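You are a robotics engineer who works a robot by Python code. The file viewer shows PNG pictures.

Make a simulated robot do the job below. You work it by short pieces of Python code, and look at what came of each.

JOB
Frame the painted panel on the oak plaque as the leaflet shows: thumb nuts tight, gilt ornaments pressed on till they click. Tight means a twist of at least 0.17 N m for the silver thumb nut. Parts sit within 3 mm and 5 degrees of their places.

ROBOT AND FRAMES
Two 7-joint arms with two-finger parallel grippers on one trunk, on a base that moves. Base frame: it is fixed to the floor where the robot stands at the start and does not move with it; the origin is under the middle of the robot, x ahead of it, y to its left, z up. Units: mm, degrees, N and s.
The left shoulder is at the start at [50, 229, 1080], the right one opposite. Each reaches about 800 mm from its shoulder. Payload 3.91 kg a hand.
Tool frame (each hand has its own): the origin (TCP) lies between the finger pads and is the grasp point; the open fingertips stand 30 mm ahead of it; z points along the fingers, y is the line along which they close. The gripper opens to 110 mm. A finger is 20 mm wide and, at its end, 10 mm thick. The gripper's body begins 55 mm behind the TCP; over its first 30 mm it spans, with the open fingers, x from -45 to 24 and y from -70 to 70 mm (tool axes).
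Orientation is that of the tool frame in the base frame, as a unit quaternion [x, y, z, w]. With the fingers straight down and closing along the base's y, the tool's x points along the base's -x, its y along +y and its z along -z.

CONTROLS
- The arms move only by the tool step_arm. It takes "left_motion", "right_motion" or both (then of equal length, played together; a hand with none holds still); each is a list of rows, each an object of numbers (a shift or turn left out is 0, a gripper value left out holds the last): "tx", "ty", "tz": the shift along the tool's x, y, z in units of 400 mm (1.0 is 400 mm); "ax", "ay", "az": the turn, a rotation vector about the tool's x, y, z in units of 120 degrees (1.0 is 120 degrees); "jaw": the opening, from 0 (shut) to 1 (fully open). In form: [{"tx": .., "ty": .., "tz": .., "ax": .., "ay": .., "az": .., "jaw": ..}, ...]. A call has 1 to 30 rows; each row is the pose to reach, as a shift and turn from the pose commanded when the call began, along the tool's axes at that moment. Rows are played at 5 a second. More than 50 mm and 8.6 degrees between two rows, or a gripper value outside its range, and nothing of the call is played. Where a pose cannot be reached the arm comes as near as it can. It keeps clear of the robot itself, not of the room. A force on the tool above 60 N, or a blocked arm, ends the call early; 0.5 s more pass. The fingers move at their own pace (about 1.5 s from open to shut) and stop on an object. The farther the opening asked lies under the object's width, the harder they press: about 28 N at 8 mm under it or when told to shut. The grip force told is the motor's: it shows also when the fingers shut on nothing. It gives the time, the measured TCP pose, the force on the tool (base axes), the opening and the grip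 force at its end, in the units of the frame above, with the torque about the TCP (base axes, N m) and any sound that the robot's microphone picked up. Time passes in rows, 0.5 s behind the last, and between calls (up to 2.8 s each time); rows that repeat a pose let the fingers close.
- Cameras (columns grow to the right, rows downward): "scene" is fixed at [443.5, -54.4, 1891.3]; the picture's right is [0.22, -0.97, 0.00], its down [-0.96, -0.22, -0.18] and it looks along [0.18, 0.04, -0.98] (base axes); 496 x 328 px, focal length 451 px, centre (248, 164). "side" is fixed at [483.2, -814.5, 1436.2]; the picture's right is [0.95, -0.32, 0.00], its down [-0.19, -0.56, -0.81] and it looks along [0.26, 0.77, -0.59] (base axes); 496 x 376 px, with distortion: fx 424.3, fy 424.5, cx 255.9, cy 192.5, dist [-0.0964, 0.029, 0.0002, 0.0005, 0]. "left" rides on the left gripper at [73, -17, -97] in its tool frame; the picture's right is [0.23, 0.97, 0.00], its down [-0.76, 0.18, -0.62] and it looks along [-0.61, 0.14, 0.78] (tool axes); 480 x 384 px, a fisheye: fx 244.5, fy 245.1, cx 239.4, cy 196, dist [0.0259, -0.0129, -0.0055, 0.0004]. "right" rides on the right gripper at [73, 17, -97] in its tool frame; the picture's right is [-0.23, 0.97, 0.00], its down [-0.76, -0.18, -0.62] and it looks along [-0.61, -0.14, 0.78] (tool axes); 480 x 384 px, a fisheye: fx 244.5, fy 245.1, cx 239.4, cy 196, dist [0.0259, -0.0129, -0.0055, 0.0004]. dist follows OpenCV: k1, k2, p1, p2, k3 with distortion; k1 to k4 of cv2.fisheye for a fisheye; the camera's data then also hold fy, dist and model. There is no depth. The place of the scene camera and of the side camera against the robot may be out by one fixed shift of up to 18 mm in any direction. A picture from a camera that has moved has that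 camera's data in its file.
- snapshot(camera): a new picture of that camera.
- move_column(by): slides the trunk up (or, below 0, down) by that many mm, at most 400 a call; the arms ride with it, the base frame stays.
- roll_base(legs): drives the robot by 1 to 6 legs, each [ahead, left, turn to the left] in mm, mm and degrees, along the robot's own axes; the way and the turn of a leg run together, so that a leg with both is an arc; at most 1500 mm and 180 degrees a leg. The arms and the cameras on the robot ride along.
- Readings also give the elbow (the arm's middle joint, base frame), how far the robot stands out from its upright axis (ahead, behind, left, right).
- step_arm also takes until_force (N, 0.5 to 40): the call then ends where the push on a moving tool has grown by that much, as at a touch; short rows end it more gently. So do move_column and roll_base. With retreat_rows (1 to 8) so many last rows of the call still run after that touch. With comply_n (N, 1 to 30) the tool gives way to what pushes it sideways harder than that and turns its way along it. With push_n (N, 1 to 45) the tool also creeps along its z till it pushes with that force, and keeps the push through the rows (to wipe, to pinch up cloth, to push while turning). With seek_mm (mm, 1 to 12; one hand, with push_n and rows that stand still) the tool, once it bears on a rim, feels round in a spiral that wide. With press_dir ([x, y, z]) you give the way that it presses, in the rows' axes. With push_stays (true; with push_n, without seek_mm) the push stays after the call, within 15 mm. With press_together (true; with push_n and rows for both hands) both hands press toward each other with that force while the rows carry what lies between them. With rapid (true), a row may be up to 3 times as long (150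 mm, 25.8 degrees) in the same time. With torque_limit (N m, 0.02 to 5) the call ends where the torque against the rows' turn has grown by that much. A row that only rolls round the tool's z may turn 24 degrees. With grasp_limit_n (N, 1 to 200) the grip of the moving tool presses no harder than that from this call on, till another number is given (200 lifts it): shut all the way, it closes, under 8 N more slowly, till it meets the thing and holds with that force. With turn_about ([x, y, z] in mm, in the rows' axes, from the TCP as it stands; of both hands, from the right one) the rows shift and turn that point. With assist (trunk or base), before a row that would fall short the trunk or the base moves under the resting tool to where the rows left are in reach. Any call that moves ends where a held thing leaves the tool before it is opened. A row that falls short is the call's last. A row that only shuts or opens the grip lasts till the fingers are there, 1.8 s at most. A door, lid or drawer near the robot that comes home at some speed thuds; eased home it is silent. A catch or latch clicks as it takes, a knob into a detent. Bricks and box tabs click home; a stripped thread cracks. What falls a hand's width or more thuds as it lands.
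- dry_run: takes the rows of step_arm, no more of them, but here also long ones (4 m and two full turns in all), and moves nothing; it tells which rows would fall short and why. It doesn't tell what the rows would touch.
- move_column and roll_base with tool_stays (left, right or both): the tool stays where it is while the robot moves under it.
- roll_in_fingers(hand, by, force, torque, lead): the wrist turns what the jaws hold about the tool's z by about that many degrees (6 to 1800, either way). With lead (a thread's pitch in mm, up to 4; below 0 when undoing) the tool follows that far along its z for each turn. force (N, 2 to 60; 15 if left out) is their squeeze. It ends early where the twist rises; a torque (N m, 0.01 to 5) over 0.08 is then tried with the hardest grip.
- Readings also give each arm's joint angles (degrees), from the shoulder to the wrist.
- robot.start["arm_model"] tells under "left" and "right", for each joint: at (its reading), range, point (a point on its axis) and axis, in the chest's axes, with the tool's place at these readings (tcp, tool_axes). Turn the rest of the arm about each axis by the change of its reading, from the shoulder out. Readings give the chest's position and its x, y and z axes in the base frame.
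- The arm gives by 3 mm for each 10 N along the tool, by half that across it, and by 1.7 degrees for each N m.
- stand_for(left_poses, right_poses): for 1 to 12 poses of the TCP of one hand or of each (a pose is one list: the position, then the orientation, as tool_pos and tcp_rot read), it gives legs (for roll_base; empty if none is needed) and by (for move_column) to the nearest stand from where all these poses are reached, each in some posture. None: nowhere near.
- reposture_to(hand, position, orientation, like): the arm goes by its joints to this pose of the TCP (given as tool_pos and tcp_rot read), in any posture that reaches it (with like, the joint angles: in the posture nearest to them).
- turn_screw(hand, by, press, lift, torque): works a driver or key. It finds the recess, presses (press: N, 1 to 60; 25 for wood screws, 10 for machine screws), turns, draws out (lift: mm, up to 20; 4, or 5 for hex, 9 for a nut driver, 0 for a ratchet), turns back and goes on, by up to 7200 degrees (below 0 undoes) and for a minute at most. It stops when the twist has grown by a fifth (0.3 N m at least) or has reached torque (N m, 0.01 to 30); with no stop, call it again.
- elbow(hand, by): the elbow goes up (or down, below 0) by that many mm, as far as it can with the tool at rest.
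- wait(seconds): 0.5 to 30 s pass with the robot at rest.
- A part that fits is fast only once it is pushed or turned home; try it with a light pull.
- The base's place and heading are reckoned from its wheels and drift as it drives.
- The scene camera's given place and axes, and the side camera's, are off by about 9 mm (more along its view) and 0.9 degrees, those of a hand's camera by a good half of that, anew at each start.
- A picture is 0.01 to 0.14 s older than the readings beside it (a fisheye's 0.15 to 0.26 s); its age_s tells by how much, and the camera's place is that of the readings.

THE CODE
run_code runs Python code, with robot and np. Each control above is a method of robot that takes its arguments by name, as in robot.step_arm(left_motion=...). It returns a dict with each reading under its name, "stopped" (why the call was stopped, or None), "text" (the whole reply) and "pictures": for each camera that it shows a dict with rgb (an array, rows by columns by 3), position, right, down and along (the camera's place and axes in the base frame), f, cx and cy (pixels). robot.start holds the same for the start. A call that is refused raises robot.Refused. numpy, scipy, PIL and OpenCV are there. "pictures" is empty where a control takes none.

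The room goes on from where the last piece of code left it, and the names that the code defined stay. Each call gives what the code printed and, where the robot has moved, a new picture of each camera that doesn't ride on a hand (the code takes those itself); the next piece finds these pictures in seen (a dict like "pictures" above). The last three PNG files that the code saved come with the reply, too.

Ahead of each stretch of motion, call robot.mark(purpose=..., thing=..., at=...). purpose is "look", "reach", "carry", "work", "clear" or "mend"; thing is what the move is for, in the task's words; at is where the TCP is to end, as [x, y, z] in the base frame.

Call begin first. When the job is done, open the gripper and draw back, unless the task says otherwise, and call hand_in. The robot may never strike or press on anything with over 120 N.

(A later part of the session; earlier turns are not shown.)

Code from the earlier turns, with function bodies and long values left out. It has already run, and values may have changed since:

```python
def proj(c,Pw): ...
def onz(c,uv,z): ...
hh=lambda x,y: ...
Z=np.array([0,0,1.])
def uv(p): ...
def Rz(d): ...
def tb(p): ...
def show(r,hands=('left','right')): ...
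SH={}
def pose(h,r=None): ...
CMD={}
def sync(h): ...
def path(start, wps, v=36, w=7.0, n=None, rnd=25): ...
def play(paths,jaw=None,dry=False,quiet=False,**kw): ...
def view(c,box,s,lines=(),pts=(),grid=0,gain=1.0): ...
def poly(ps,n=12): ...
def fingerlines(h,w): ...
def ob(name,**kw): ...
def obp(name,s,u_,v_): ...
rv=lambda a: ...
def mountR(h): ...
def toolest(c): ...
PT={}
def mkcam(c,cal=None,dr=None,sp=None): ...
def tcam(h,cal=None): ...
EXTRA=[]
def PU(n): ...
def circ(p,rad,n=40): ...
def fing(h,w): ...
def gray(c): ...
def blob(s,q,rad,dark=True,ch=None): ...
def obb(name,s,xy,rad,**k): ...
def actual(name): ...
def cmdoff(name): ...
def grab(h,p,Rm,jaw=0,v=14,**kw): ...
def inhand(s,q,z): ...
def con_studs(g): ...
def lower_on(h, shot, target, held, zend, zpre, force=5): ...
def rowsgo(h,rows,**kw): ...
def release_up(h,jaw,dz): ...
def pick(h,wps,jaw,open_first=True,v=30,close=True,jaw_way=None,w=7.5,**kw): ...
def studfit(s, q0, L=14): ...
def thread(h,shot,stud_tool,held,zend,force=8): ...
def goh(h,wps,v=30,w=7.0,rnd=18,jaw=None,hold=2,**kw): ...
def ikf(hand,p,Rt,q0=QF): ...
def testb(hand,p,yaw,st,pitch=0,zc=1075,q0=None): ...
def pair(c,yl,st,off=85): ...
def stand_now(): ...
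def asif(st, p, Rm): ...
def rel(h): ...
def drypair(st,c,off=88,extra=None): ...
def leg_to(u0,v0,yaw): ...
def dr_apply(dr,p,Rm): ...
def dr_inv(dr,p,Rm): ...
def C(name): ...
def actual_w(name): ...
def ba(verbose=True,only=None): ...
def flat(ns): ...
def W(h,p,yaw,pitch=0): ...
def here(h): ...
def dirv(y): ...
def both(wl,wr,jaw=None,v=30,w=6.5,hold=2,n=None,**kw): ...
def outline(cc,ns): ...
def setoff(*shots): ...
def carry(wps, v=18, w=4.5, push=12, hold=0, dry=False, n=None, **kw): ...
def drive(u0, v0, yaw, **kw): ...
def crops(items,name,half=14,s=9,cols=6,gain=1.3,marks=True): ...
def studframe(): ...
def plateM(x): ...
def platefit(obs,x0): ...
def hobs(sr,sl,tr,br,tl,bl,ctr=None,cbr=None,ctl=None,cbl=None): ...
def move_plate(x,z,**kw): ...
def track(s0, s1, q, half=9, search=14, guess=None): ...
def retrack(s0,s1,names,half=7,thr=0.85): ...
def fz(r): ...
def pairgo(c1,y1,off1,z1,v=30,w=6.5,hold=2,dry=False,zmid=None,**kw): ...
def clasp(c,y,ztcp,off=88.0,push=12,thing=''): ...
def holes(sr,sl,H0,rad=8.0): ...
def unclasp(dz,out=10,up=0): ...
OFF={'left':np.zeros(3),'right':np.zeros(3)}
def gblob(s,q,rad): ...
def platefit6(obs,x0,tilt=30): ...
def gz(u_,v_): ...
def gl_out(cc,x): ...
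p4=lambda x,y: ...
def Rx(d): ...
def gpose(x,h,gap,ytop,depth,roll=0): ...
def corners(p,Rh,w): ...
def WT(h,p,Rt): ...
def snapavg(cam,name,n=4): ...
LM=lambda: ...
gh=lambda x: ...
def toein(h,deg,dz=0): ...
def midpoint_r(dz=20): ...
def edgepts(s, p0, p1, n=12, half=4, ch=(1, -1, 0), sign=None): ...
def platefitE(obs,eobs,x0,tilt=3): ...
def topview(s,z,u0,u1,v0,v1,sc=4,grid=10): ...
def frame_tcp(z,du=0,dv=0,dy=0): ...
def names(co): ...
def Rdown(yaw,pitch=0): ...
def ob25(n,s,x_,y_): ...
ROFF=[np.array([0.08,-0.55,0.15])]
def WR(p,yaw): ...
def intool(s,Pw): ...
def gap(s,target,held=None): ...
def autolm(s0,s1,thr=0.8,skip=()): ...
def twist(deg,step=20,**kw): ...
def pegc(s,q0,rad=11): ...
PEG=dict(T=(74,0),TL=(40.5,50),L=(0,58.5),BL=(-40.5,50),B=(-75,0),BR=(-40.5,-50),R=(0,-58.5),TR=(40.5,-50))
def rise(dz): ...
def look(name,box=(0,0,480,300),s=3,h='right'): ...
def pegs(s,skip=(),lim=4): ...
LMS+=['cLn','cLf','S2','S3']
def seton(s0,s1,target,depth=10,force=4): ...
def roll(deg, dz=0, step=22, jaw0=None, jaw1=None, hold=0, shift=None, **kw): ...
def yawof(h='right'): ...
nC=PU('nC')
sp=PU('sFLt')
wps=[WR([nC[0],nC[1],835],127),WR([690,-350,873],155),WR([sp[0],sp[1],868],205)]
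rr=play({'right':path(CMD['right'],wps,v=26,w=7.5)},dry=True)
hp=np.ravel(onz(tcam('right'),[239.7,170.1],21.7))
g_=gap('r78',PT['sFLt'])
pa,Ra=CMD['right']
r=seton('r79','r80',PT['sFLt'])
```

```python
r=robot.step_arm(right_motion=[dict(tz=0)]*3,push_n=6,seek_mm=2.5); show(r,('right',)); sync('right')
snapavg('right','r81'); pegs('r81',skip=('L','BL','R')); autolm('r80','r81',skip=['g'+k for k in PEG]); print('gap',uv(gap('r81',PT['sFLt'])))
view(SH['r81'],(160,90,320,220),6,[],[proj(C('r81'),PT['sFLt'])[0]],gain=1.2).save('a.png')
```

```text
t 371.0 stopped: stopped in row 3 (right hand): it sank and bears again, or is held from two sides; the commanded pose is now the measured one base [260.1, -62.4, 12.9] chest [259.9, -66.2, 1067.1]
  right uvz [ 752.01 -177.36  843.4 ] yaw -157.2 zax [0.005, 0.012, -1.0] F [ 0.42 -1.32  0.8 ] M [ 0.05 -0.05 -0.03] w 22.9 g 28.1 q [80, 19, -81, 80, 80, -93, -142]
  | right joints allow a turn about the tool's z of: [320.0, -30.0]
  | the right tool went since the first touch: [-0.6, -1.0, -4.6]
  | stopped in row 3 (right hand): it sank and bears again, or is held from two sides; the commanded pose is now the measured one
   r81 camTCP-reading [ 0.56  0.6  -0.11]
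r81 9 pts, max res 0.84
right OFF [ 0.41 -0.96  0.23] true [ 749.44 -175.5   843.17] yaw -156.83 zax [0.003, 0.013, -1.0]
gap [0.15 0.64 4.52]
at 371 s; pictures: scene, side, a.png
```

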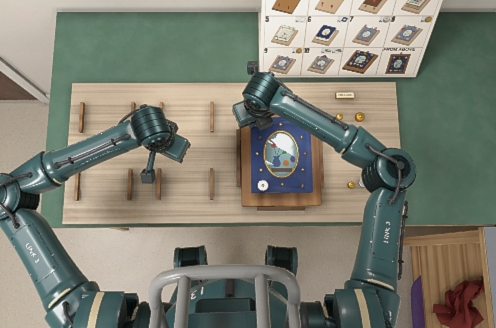

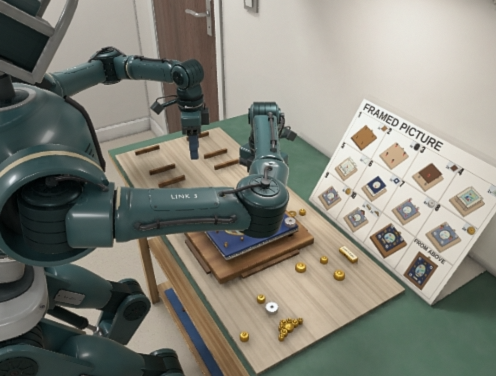

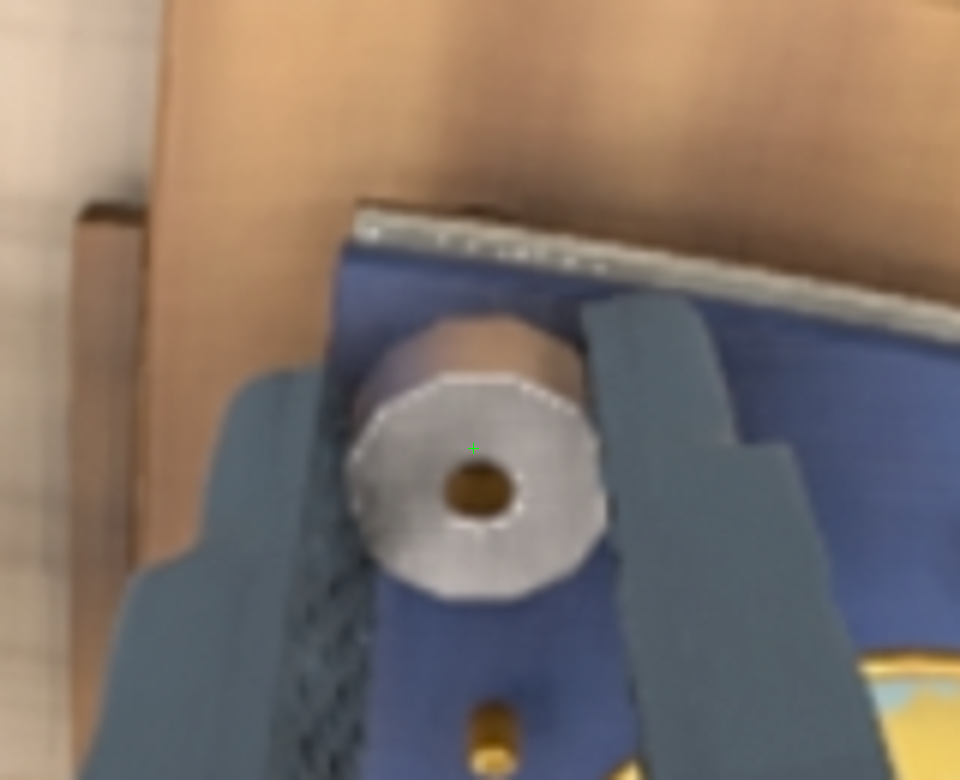

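```python
robot.mark(purpose='work',thing='silver thumb nut',at=(pose('right')[0]-4*Z).tolist())
def backturn(deg,p_to):
    pa,Ra=CMD['right']; Rb=Ra@Rz(-deg); zt=rv(np.radians(ROFF[0]))@(-Z); ax_=np.cross(Rb[:,2],zt)
    n=int(np.ceil(deg/22))+1; f=np.r_[0.45,np.ones(n-2),0.55].cumsum(); f/=f[-1]
    rows=[(pa,Ra,32)]+[(pa+(p_to-pa)*k,rv(ax_*k)@Ra@Rz(-deg*k),32) for k in f]; rows.append((rows[-1][0],rows[-1][1],0))
    return rowsgo('right',rows)
def rundown(first,held,stud):
    r=roll(first,turn_about=[held[0],held[1],26],push_n=3,torque_limit=0.12); tot=first; assert not r['stopped']
    pa,Ra=CMD['right']; pc=pa+Ra@np.array([held[0],held[1],26])+26*Z; pm=W('right',[stud[0],stud[1],0],0)[0]-OFF['right']
    print('centre by hand',uv(pc),'by map',uv(pm)); pc[:2]=(pc[:2]+pm[:2])/2; pc[2]=max(pc[2],844.0)
    r=backturn(300,pc); assert not r['stopped']
    r=roll(300,dz=0.85,torque_limit=0.1); assert not r['stopped']; tot+=300
    for k in range(2):
        r=roll(-300,dz=-0.5,jaw0=32,jaw1=0); assert not r['stopped']
        r=roll(300,dz=0.85,torque_limit=0.1); assert not r['stopped']; tot+=300
    r=roll(-300,dz=-0.5,jaw0=32,jaw1=0); assert not r['stopped']
    ya=yawof(); r=roll(300,dz=0.85,step=10.5,torque_limit=0.07); tot+=(ya-yawof())%360; print('total',tot); return r
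r=rundown(298,[-1.3,0],PU('sFLt'))
```

```text
t 374.6 stopped: None base [260.2, -62.3, 12.9] chest [259.8, -66.1, 1067.3]
  right uvz [ 749.87 -175.45  842.8 ] yaw -95.3 zax [0.009, 0.009, -1.0] F [-0.09  0.94  3.1 ] M [ 0.02 -0.    0.01] w 22.3 g 27.7 q [59, 8, -48, 80, 49, -114, 146]
  | right joints allow a turn about the tool's z of: [20.0, -320.0]
centre by hand [ 749.98 -176.52  842.79] by map [ 750.76 -175.83    0.  ]
t 378.9 stopped: None base [260.2, -62.3, 12.9] chest [258.7, -64.9, 1068.4]
  right uvz [ 751.19 -173.7   842.9 ] yaw -154.9 zax [-0.004, 0.002, -1.0] F [ 0.2  -0.46  0.6 ] M [-0.01  0.    0.05] w 23.6 g 28.2 q [81, 18, -83, 79, 81, -92, -145]
  | right joints allow a turn about the tool's z of: [320.0, -20.0]
  meas-cmd [ 0.82  2.48 -1.1 ]
t 382.5 stopped: None base [260.2, -62.3, 12.9] chest [260.4, -66.1, 1065.4]
  right uvz [ 751.94 -175.4   842.8 ] yaw -95.5 zax [-0.001, 0.009, -1.0] F [-1.32  2.35  0.2 ] M [0.15 0.05 0.02] w 23.7 g 27.8 q [67, 14, -62, 80, 64, -106, 152]
  | right joints allow a turn about the tool's z of: [20.0, -320.0]
t 386.8 stopped: None base [260.2, -62.3, 12.9] chest [260.4, -66.3, 1065.6]
  right uvz [ 751.21 -176.36  841.8 ] yaw -154.9 zax [-0.004, 0.002, -1.0] F [ 0.49 -0.11  0.8 ] M [-0.02  0.    0.01] w 24.0 g 27.9 q [81, 18, -82, 79, 80, -93, -145]
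  | right joints allow a turn about the tool's z of: [320.0, -20.0]
t 390.2 stopped: None base [260.2, -62.2, 12.9] chest [260.3, -65.2, 1065.5]
  right uvz [ 751.16 -177.48  840.2 ] yaw -95.2 zax [-0.002, 0.006, -1.0] F [-1.76  0.4   0.3 ] M [ 0.02 -0.02  0.02] w 23.9 g 28.1 q [68, 15, -63, 80, 65, -105, 152]
  | right joints allow a turn about the tool's z of: [20.0, -320.0]
t 394.8 stopped: None base [260.2, -62.2, 12.9] chest [259.2, -65.3, 1066.9]
  right uvz [ 750.57 -176.02  841.4 ] yaw -154.8 zax [-0.002, -0.0, -1.0] F [ 0.49 -0.11 -0.5 ] M [ 0.01 -0.04  0.01] w 22.4 g 27.9 q [81, 18, -83, 79, 80, -93, -145]
  | right joints allow a turn about the tool's z of: [320.0, -20.0]
t 398.5 stopped: None base [260.2, -62.2, 12.9] chest [259.6, -65.5, 1066.4]
  right uvz [ 750.65 -175.63  840.2 ] yaw -95.2 zax [-0.001, 0.004, -1.0] F [0.   0.92 0.5 ] M [ 0.01 -0.05  0.01] w 22.3 g 28.0 q [68, 15, -63, 80, 65, -105, 152]
  | right joints allow a turn about the tool's z of: [20.0, -320.0]
t 402.8 stopped: None base [260.2, -62.2, 12.9] chest [260.0, -65.8, 1064.5]
  right uvz [ 752.44 -175.41  841.2 ] yaw -155.0 zax [-0.006, -0.001, -1.0] F [-0.26  1.6  -0.7 ] M [ 0.02  0.01 -0.02] w 23.4 g 28.4 q [82, 18, -84, 79, 82, -92, -145]
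  | right joints allow a turn about the tool's z of: [320.0, -20.0]
t 408.3 stopped: stopped in row 26 (right hand): the torque grew by the amount asked; the commanded pose is now the measured one base [260.2, -62.2, 12.9] chest [260.1, -65.8, 1064.7]
  right uvz [ 749.92 -176.18  841.6 ] yaw -34.8 zax [-0.006, 0.007, -1.0] F [ 0.95 -0.32  0.8 ] M [-0.02 -0.02 -0.05] w 23.0 g 28.1 q [72, 16, -69, 80, 70, -102, 93]
  | right joints allow a turn about the tool's z of: [80.0, -260.0]
  | stopped in row 26 (right hand): the torque grew by the amount asked; the commanded pose is now the measured one
total 1437.8511391166307
at 408 s; pictures: scene, side
```

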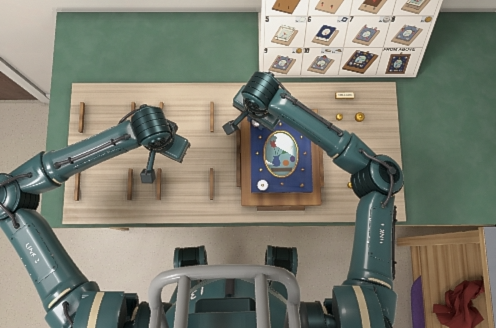

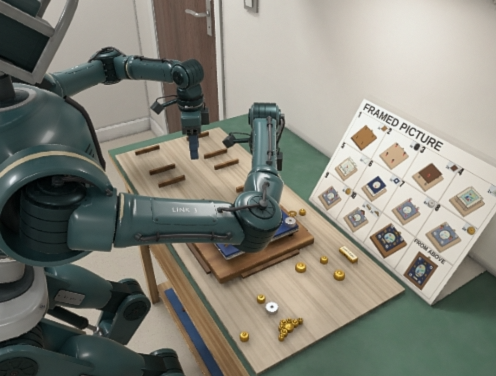

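```python
r=robot.roll_in_fingers(hand='right',by=90,force=28,torque=0.23,lead=1.0); show(r,('right',)); sync('right')
look('r82')
```

```text
t 419.0 stopped: the twist at the wrist rose to the torque asked for base [260.2, -62.3, 12.9] chest [260.1, -65.9, 1064.7]
  right uvz [ 750.03 -176.1   841.6 ] yaw -51.2 zax [-0.003, 0.007, -1.0] F [ 0.03 -0.31  0.2 ] M [-0.02 -0.02  0.  ] w 36.6 g 0.0 q [70, 16, -67, 80, 68, -103, 109]
  | fingers rolled: 10.0
  | strokes: 2
  | stopped: the twist at the wrist rose to the torque asked for
   r82 camTCP-reading [ 1.64  0.95 -1.34]
at 419 s; pictures: scene, side, a.png
```

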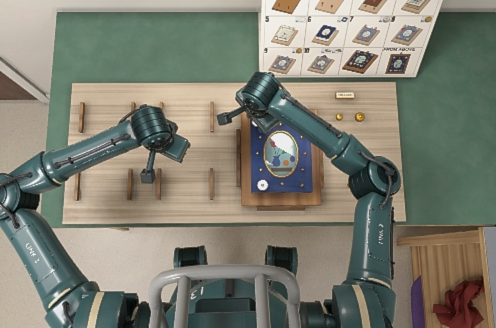

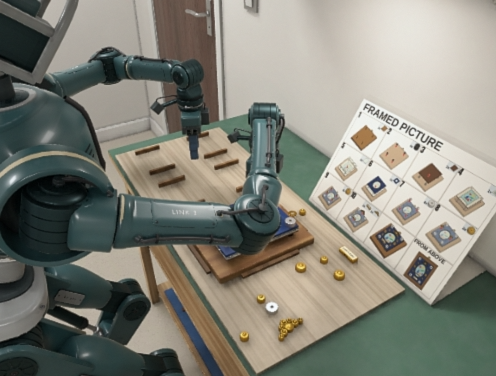

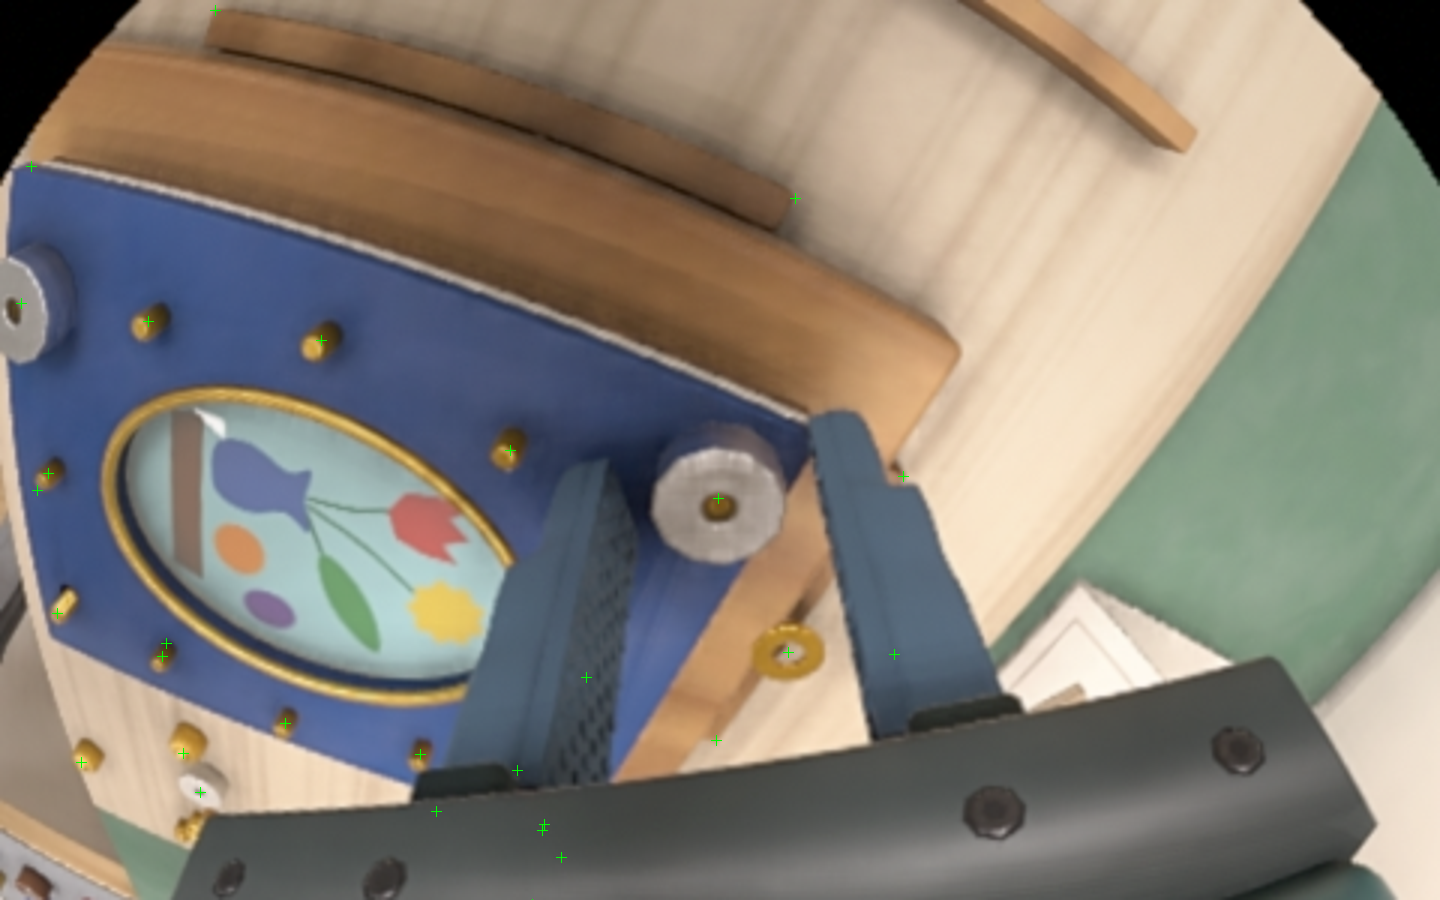

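```python
print(pegs('r82',skip=('TR','T')))
for n,xy in dict(cLn=(214,13),cLf=(795,198),ring=(788,652),nD=(202,792),sNRt=(60,614)).items(): ob(n,r82=xy)
obp('NFL','r82',*blob('r82',hh(718,508),9)); PT['NFL']=PT['sFLt']+2*Z
EXTRA.append(lambda P:np.r_[(P('NFL')-P('sFLt'))[:2]/0.3,(P('NFR')-P('sFRt'))[:2]/0.3,(P('NFL')-P('NFR'))[2]/0.3])
sg=ba(only=['r82']); setoff('r82')
for nm,q in dict(boss=(1070,320),w1=(960,272),w2=(1179,332),m1=(1005,299),m2=(1133,333),i1=(1012,353),i2=(1099,377),peak=(1046,388)).items(): print(nm,uv(np.ravel(onz(C('r76'),hh(*q),769))))
nD=PU('nD'); OFF['right']=tb([-0.3,-0.2,0.3])
pa,Ra=CMD['right']
robot.mark(purpose='reach',thing='silver thumb nut',at=WR([nD[0],nD[1],790],95)[0].tolist())
r=goh('right',[(pa+Z*28,Ra),WR([635,-392,866],68),WR([nD[0],nD[1],815],95)],v=30,w=8,jaw=36,hold=3)
look('r83')
```

```text
['TL', 'L', 'BL', 'B', 'BR']
left [ 1.64 -2.1   2.25  0.17  0.11  0.38] +- [0.26 0.24 0.31 0.08 0.06 0.06]
right [-2.88 -1.57  6.39  0.5  -0.42 -0.16] +- [0.19 0.17 0.27 0.05 0.05 0.05]
drift {0: array([-2.24,  2.61,  0.23]), 2: array([-2.27, -5.25, -0.52]), 3: array([-1.63, -0.91,  0.18]), 4: array([-2.57, -4.32, -0.3 ]), 5: array([-1.69, -0.7 ,  0.38])}
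l26 rms 0.48 [ 0.37 -0.01  0.39 -0.02  0.06 -0.05] [('cLn', [-1.4, -0.2])]
le0 rms 0.42 [ 0.05  0.11  0.24 -0.01 -0.03 -0.05] [('bcNR', [0.6, -1.3])]
r52 rms 0.6 [ 0.42  0.45 -0.43 -0.05  0.02 -0.06] [('cFl', [-1.3, 1.3]), ('nC', [0.1, 1.3])]
r82 rms 0.22 [-0.07  0.29  0.09 -0.04 -0.01 -0.08] []
right OFF [-0.72 -0.74  0.59] true [ 748.58 -174.44  841.01] yaw -51.0 zax [-0.003, 0.006, -1.0]
boss [ 611.49 -503.69  769.  ]
w1 [ 637.69 -501.05  769.  ]
w2 [ 586.26 -514.85  769.  ]
m1 [ 626.61 -500.63  769.  ]
m2 [ 596.52 -508.7   769.  ]
i1 [ 619.02 -491.55  769.  ]
i2 [ 597.74 -496.46  769.  ]
peak [ 607.6  -488.47  769.  ]
t 424.7 stopped: None base [260.2, -62.3, 12.9] chest [259.3, -65.1, 1064.5]
  right uvz [ 605.54 -448.4   815.4 ] yaw 94.5 zax [0.001, -0.002, -1.0] F [0.32 0.95 0.  ] M [-0.03 -0.03  0.03] w 36.6 g 0.1 q [66, 76, -74, 121, 80, -86, -50]
  | right joints allow a turn about the tool's z of: [220.0, -120.0]
  meas-cmd [-0.56  0.12  0.1 ]
   r83 camTCP-reading [ 0.47  0.87 -1.1 ]
at 425 s; pictures: scene, side, a.png
```

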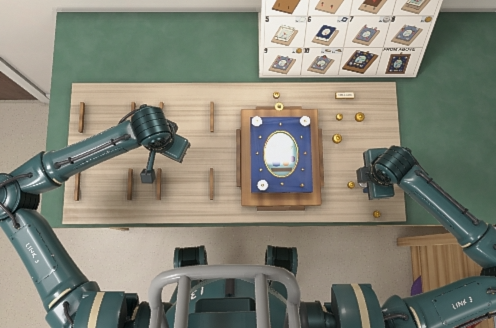

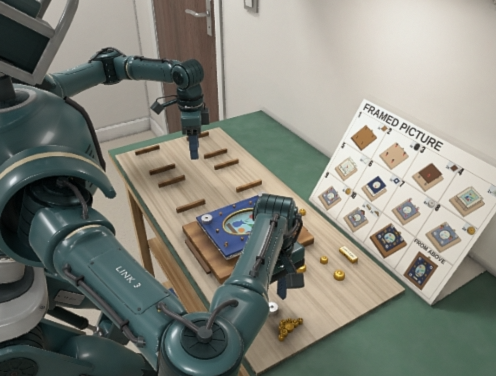

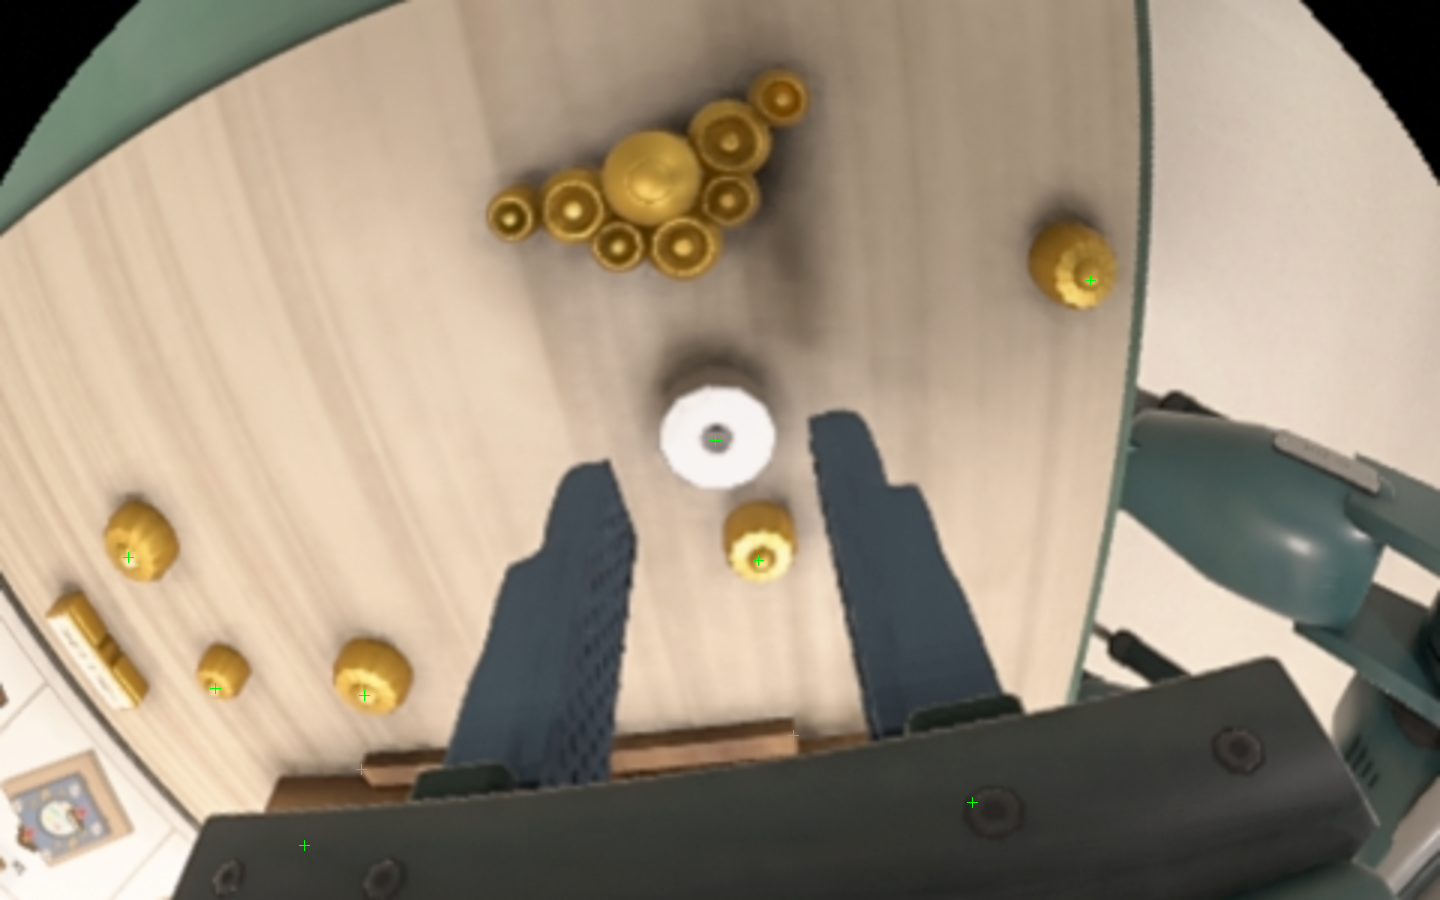

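```python
for n,xy in dict(nD=(717,437),S2=(760,558),S3=(1088,273),cRn=(796,732),cRf=(362,767),L2=(367,693),L1=(129,556)).items(): ob(n,r83=xy)
CR=dict(boss=((1070,320),(650,177)),w1=((960,272),(510,217)),w2=((1179,332),(783,99)),m1=((1005,299),(573,210)),m2=((1133,333),(730,142)),i1=((1012,353),(618,246)),i2=((1099,377),(728,201)),peak=((1046,388),(683,247)))
for nm,(q1,q2) in CR.items():
    ob('k'+nm,r76=q1,r83=q2); PT['k'+nm]=np.ravel(onz(C('r76'),hh(*q1),769))
sg=ba(only=['r83']); setoff('r83'); print(intool('r83',PT['nD']))
for nm in CR: print(nm,PU('k'+nm))
nD=PU('nD'); r=grab('right',*WR([nD[0],nD[1],790.3],95),jaw=0,v=7,grasp_limit_n=200)
snapavg('right','r84'); view(SH['r84'],(205,130,275,200),8,grid=5).save('b.png')
assert 22<r['right_gripper_width']<26
LMS.remove('nD'); LMS+=['NFL','kboss','kw1','kw2','kpeak']
sp=PU('sNRt'); OFF['right']=tb([-0.4,-0.6,-0.6])
robot.mark(purpose='carry',thing='silver thumb nut',at=WR([sp[0],sp[1],845],220)[0].tolist())
wps=[WR([nD[0],nD[1],838],100),WR([598,-385,872],145),WR([sp[0],sp[1],870],220)]
rr=play({'right':path(CMD['right'],wps,v=26,w=7.8)},dry=True)
if 'every row' in rr['text']:
    r=goh('right',wps,v=26,w=7.8,hold=3); look('r85')
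```

```text
left [ 1.66 -2.1   2.25  0.17  0.11  0.38] +- [0.26 0.24 0.31 0.08 0.06 0.05]
right [-2.9  -1.55  6.37  0.5  -0.42 -0.16] +- [0.19 0.17 0.27 0.05 0.05 0.04]
drift {0: array([-2.27,  2.62,  0.23]), 2: array([-2.25, -5.18, -0.52]), 3: array([-1.63, -0.92,  0.19]), 4: array([-2.56, -4.25, -0.3 ]), 5: array([-1.68, -0.68,  0.38])}
l26 rms 0.48 [ 0.37  0.01  0.38 -0.02  0.06 -0.05] [('cLn', [-1.4, -0.2])]
le0 rms 0.42 [ 0.05  0.12  0.25 -0.01 -0.03 -0.05] [('bcNR', [0.6, -1.3])]
r52 rms 0.6 [ 0.43  0.44 -0.44 -0.05  0.02 -0.06] [('cFl', [-1.3, 1.3]), ('nC', [0.1, 1.3])]
r83 rms 0.29 [ 0.22  0.53  0.67 -0.01  0.03 -0.07] []
right OFF [ 0.   -0.98 -0.19] true [ 605.76 -447.54  815.49] yaw 94.81 zax [0.001, -0.002, -1.0]
[ 0.76 -0.17 47.93]
boss [ 610.22 -503.46  766.66]
w1 [ 637.24 -501.16  767.61]
w2 [ 584.64 -514.64  766.7 ]
m1 [ 625.45 -500.14  766.47]
m2 [ 595.   -508.07  766.72]
i1 [ 618.34 -491.45  767.51]
i2 [ 596.89 -496.58  767.51]
peak [ 606.45 -488.66  766.78]
t 426.7 stopped: None base [260.2, -62.3, 12.9] chest [259.3, -65.2, 1064.5]
  right uvz [ 605.01 -447.56  789.6 ] yaw 94.5 zax [0.001, -0.002, -1.0] F [-0.36 -0.23 -0.1 ] M [ 0.02 -0.02 -0.02] w 24.0 g 28.1 q [63, 75, -76, 120, 78, -83, -49]
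  | right joints allow a turn about the tool's z of: [220.0, -120.0]
  meas-cmd [-1.37  1.8  -0.51]
   r84 camTCP-reading [ 1.65 -0.73 -0.4 ]
every row is in reach
t 432.0 stopped: None base [260.2, -62.3, 12.9] chest [259.2, -65.3, 1067.3]
  right uvz [ 591.81 -285.49  867.7 ] yaw -140.3 zax [-0.004, -0.001, -1.0] F [-0.06 -0.7  -1.3 ] M [-0.01  0.01  0.01] w 23.9 g 27.8 q [74, 49, -74, 127, 84, -99, -143]
  | right joints allow a turn about the tool's z of: [310.0, -30.0]
  meas-cmd [-0.18 -0.21 -1.7 ]
   r85 camTCP-reading [0.66 0.16 0.29]
at 432 s; pictures: scene, side, b.png, a.png
```

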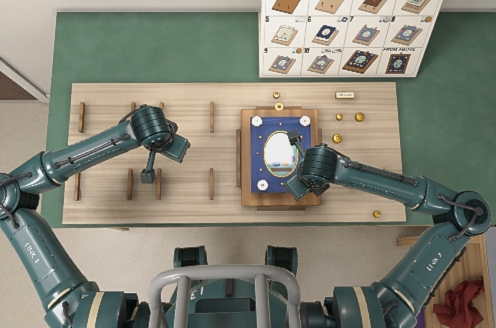

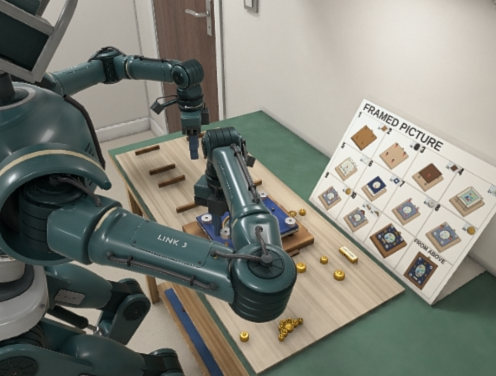

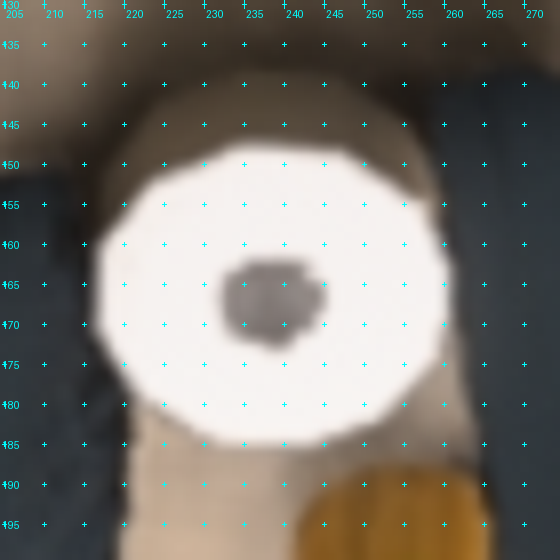

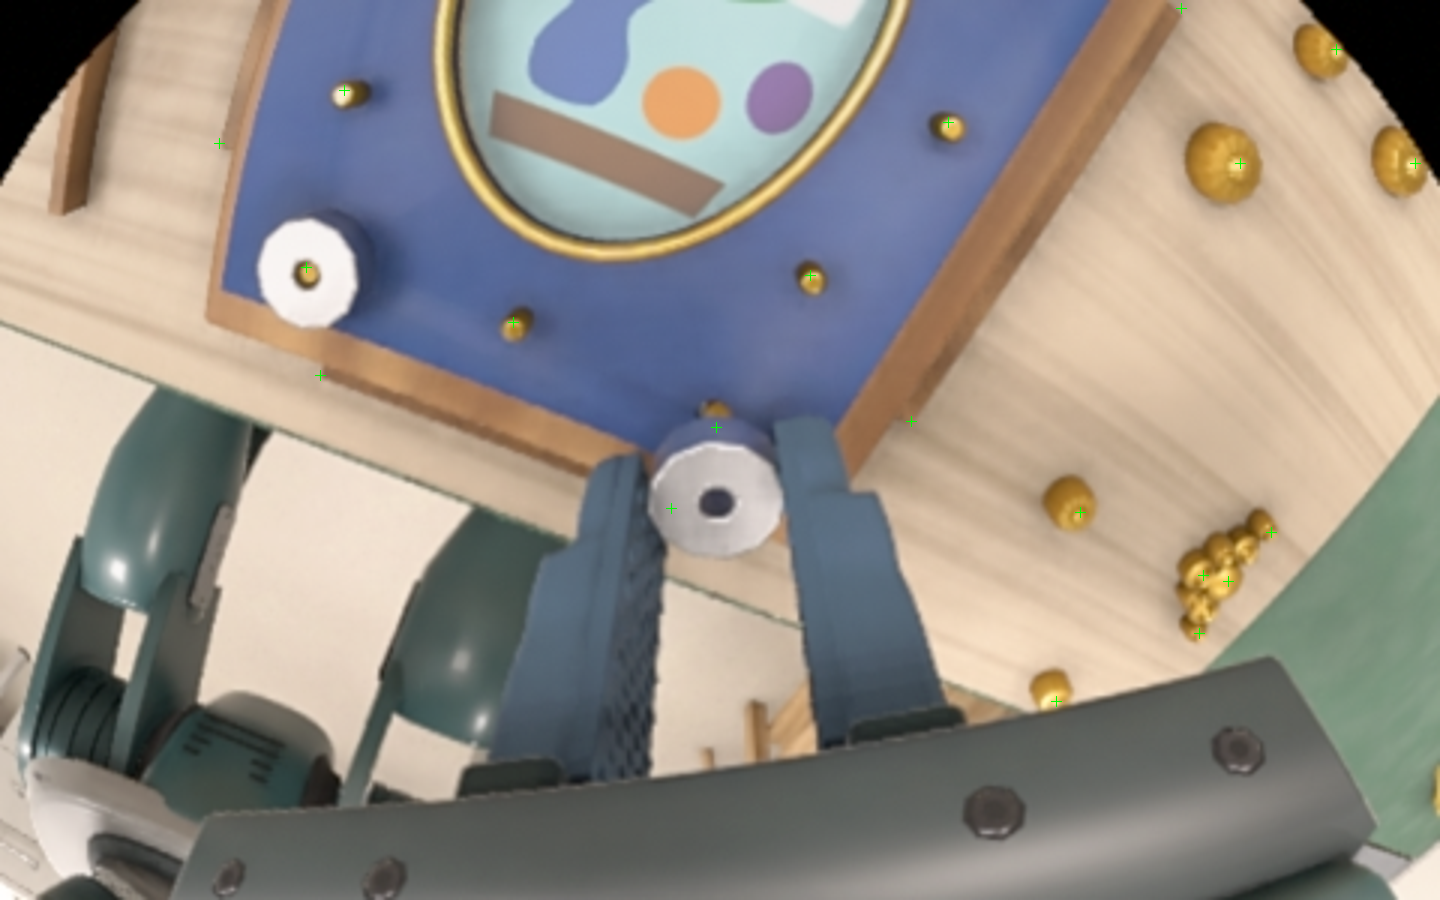

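```python
print(pegs('r85'))
for n,xy in dict(sNLt=(309,273),cLn=(221,146),cRn=(912,423),cNl=(321,376),L2=(1239,166),S2=(1080,513)).items(): ob(n,r85=xy)
sg=ba(only=['r85']); setoff('r85')
hp=np.ravel(onz(tcam('right'),[238.7,167.0],22.1)); print(hp); HELD=np.array([hp[0],hp[1],32.2])
g_=gap('r85',PT['sNRt']); print(uv(g_),PU('sNRt'))
pa,Ra=CMD['right']
r=goh('right',[(pa+g_+Z*3.0,Ra)],v=8,hold=3,until_force=5)
snapavg('right','r86'); pegs('r86'); autolm('r85','r86',skip=['g'+k for k in PEG]); print(uv(gap('r86',PT['sNRt'])))
cc=C('r85'); view(SH['r85'],(215,120,265,170),12,[proj(cc,circ(PT['sNRt']-Z*8.5,2.9))],[proj(cc,PT['sNRt'])[0]],gain=1.2).save('a.png')
```

```text
['BL', 'B', 'BR', 'R']
left [ 1.7  -2.12  2.2   0.18  0.11  0.38] +- [0.26 0.24 0.3  0.08 0.06 0.05]
right [-2.85 -1.55  6.34  0.5  -0.42 -0.16] +- [0.18 0.17 0.27 0.05 0.05 0.04]
drift {0: array([-2.3 ,  2.59,  0.23]), 2: array([-2.25, -5.14, -0.51]), 3: array([-1.62, -0.93,  0.19]), 4: array([-2.6 , -4.22, -0.3 ]), 5: array([-1.66, -0.68,  0.38])}
l26 rms 0.48 [ 0.36  0.01  0.38 -0.02  0.06 -0.05] [('cLn', [-1.4, -0.2])]
le0 rms 0.42 [ 0.05  0.13  0.24 -0.01 -0.03 -0.05] [('bcNR', [0.6, -1.3])]
r52 rms 0.6 [ 0.42  0.43 -0.45 -0.05  0.02 -0.06] [('cFl', [-1.3, 1.3]), ('nC', [0.1, 1.3])]
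r85 rms 0.28 [ 0.38  0.85  0.51 -0.05 -0.04 -0.01] []
right OFF [-0.65 -0.67  1.02] true [ 591.24 -284.71  868.38] yaw -140.0 zax [-0.004, -0.002, -1.0]
[ 0.64 -0.11 22.1 ]
[ -0.56  -0.54 -20.48] [ 590.98 -284.82  815.7 ]
t 433.6 stopped: None base [260.2, -62.3, 12.9] chest [259.2, -65.3, 1067.3]
  right uvz [ 591.32 -284.97  852.2 ] yaw -140.3 zax [-0.004, -0.001, -1.0] F [-0.15  0.24 -0.8 ] M [-0.01 -0.02 -0.04] w 23.9 g 27.5 q [72, 48, -76, 126, 81, -97, -144]
  | right joints allow a turn about the tool's z of: [320.0, -30.0]
  meas-cmd [-0.12  0.85  0.28]
   r86 camTCP-reading [ 1.51  0.28 -1.51]
r86 10 pts, max res 1.04
right OFF [-1.05 -1.95  0.9 ] true [ 591.1  -283.97  851.03] yaw -140.0 zax [-0.004, -0.002, -1.0]
[-0.43 -1.32 -3.09]
at 434 s; pictures: scene, side, a.png
```

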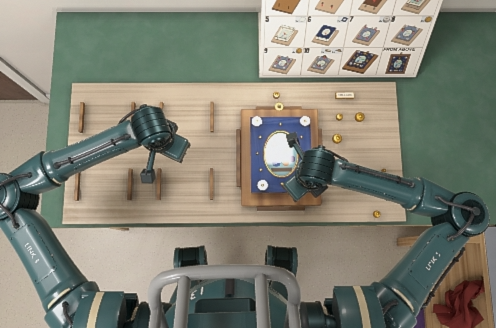

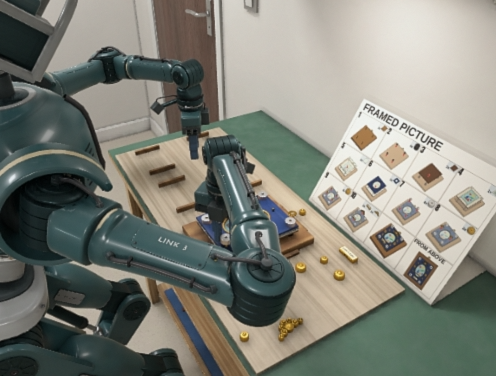

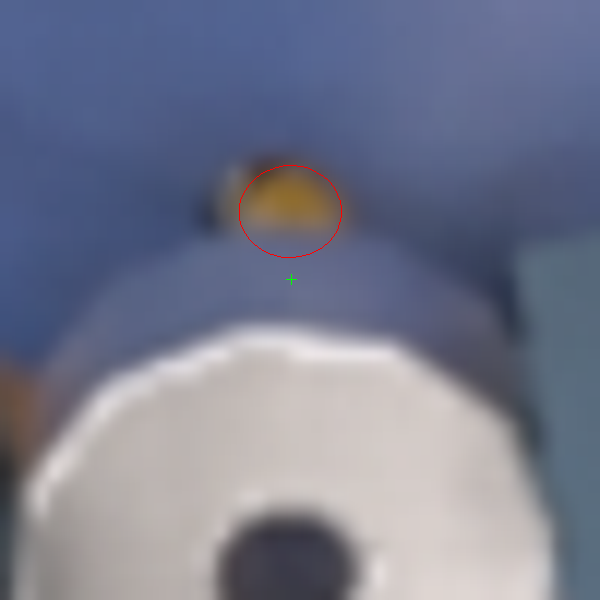

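```python
r=seton('r86','r87',PT['sNRt'])
```

```text
t 436.0 stopped: stopped in row 9 (right hand): the force on the tool changed by as much as was asked; the commanded pose now lies on the row's line, as far along as the tool got base [260.2, -62.3, 12.9] chest [259.2, -65.2, 1067.3]
  right uvz [ 589.97 -286.41  843.1 ] yaw -140.3 zax [-0.004, -0.001, -1.0] F [ 0.29 -0.07  0.6 ] M [0.01 0.02 0.  ] w 23.9 g 27.9 q [72, 49, -76, 126, 80, -97, -144]
  | right joints allow a turn about the tool's z of: [320.0, -30.0]
  | stopped in row 9 (right hand): the force on the tool changed by as much as was asked; the commanded pose now lies on the row's line, as far along as the tool got
  resync [-1.04  0.73  1.18]
   r87 camTCP-reading [ 1.31  0.32 -0.51]
r87 10 pts, max res 1.09
right OFF [-1.46 -0.51 -0.21] true [ 590.08 -286.01  843.31] yaw -139.98 zax [-0.004, -0.002, -1.0]
gap [0.6  0.73 4.62]
at 436 s; pictures: scene, side, a.png
```

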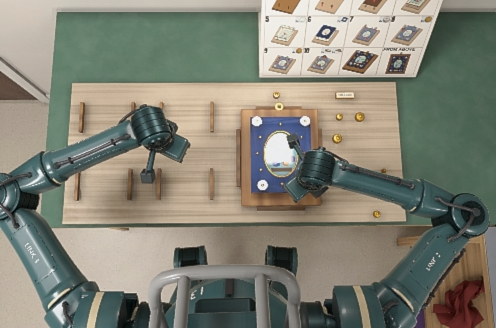

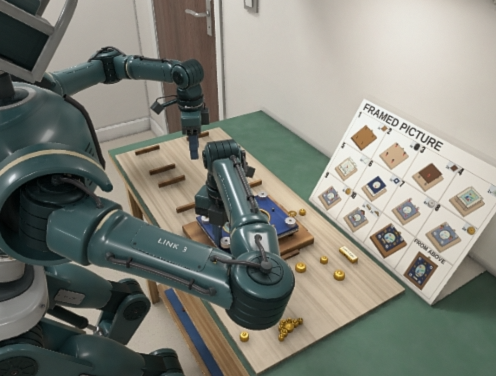

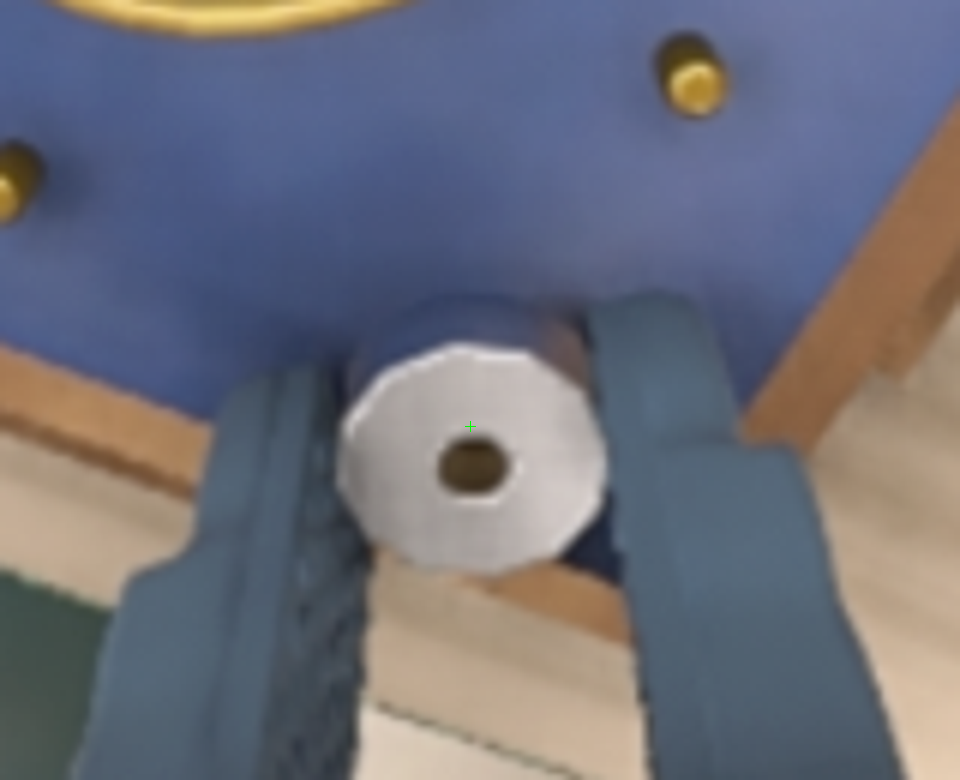

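```python
robot.mark(purpose='work',thing='silver thumb nut',at=(pose('right')[0]-4*Z).tolist())
r=rundown(298,[0.7,0],PU('sNRt'))
```

```text
t 439.6 stopped: None base [260.1, -62.3, 12.9] chest [258.9, -65.3, 1067.3]
  right uvz [ 591.28 -287.42  843.5 ] yaw -78.9 zax [0.001, -0.001, -1.0] F [-0.46  1.13  2.1 ] M [-0.01  0.04  0.05] w 23.9 g 28.1 q [51, 42, -53, 126, 71, -112, 150]
  | right joints allow a turn about the tool's z of: [20.0, -320.0]
centre by hand [ 591.18 -286.77  843.5 ] by map [ 592.31 -284.76    0.  ]
t 443.9 stopped: None base [260.2, -62.3, 12.9] chest [260.1, -65.6, 1070.2]
  right uvz [ 592.38 -283.88  841.7 ] yaw -138.3 zax [0.002, 0.001, -1.0] F [-0.26 -0.25  1.5 ] M [ 0.02 -0.06  0.  ] w 23.5 g 28.1 q [74, 49, -80, 126, 80, -94, -146]
  | right joints allow a turn about the tool's z of: [320.0, -20.0]
  meas-cmd [ 0.64  1.89 -2.3 ]
t 447.3 stopped: None base [260.2, -62.3, 12.9] chest [258.9, -65.4, 1066.0]
  right uvz [ 592.02 -285.03  842.1 ] yaw -78.6 zax [-0.001, 0.01, -1.0] F [-3.33 -1.61 -0.4 ] M [0.05 0.01 0.02] w 22.4 g 28.2 q [60, 46, -64, 126, 76, -104, 152]
  | right joints allow a turn about the tool's z of: [20.0, -320.0]
t 451.7 stopped: None base [260.1, -62.2, 12.9] chest [258.9, -65.1, 1066.5]
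  right uvz [ 591.82 -284.57  841.  ] yaw -138.0 zax [-0.005, 0.003, -1.0] F [-2.01  1.07 -0.1 ] M [0.09 0.02 0.04] w 23.9 g 28.2 q [74, 49, -80, 126, 81, -94, -146]
  | right joints allow a turn about the tool's z of: [320.0, -20.0]
t 455.2 stopped: None base [260.2, -62.3, 12.9] chest [258.9, -65.3, 1066.2]
  right uvz [ 591.72 -285.47  839.8 ] yaw -78.5 zax [-0.001, 0.001, -1.0] F [-2.55  0.06 -1.  ] M [ 0.04 -0.04  0.04] w 23.4 g 27.4 q [60, 46, -64, 126, 76, -104, 152]
  | right joints allow a turn about the tool's z of: [20.0, -320.0]
t 459.5 stopped: None base [260.2, -62.3, 12.9] chest [259.1, -65.3, 1066.4]
  right uvz [ 592.67 -284.87  841.3 ] yaw -138.2 zax [0.004, -0.001, -1.0] F [ 1.29 -0.19  0.3 ] M [-0.02  0.05  0.02] w 24.0 g 27.6 q [75, 49, -81, 126, 81, -94, -146]
  | right joints allow a turn about the tool's z of: [320.0, -20.0]
t 463.0 stopped: None base [260.1, -62.2, 12.9] chest [258.8, -65.1, 1066.4]
  right uvz [ 591.35 -285.29  841.5 ] yaw -78.6 zax [-0.001, 0.007, -1.0] F [-3.41  2.61 -0.9 ] M [-0.03  0.04  0.02] w 23.9 g 28.0 q [60, 46, -64, 126, 75, -104, 152]
  | right joints allow a turn about the tool's z of: [20.0, -320.0]
t 467.3 stopped: None base [260.2, -62.2, 12.9] chest [259.8, -65.8, 1067.7]
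  right uvz [ 591.47 -284.29  840.5 ] yaw -138.3 zax [0.0, 0.0, -1.0] F [-0.1   0.02  0.  ] M [0.02 0.05 0.03] w 22.8 g 28.3 q [74, 49, -80, 126, 80, -94, -146]
  | right joints allow a turn about the tool's z of: [320.0, -20.0]
t 472.9 stopped: stopped in row 26 (right hand): the torque grew by the amount asked; the commanded pose is now the measured one base [260.2, -62.3, 12.9] chest [259.9, -65.9, 1067.8]
  right uvz [ 591.65 -284.84  839.4 ] yaw -24.5 zax [-0.003, -0.001, -1.0] F [-0.12 -0.08  1.2 ] M [-0.04  0.06 -0.09] w 22.2 g 28.3 q [63, 47, -68, 126, 76, -102, 99]
  | right joints allow a turn about the tool's z of: [70.0, -270.0]
  | stopped in row 26 (right hand): the torque grew by the amount asked; the commanded pose is now the measured one
total 1444.2320864194983
at 473 s; pictures: scene, side
```

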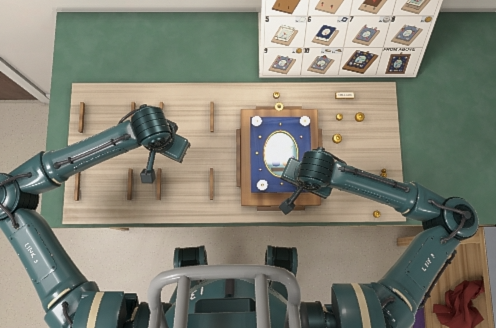

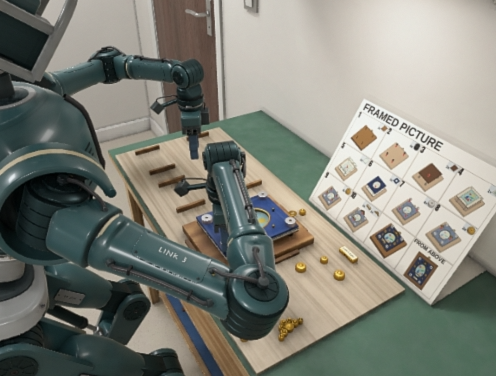

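```python
r=robot.roll_in_fingers(hand='right',by=90,force=28,torque=0.23,lead=1.0); show(r,('right',)); sync('right')
look('r88')
```

```text
t 483.0 stopped: the twist at the wrist rose to the torque asked for base [260.2, -62.3, 12.9] chest [259.9, -65.9, 1067.7]
  right uvz [ 591.68 -284.74  839.3 ] yaw -42.2 zax [-0.003, -0.001, -1.0] F [-0.34 -0.13 -0.8 ] M [0.02 0.03 0.  ] w 35.2 g 0.0 q [62, 46, -66, 126, 76, -103, 116]
  | fingers rolled: 11.0
  | strokes: 2
  | stopped: the twist at the wrist rose to the torque asked for
   r88 camTCP-reading [ 0.09 -0.46 -0.66]
at 483 s; pictures: scene, side, a.png
```

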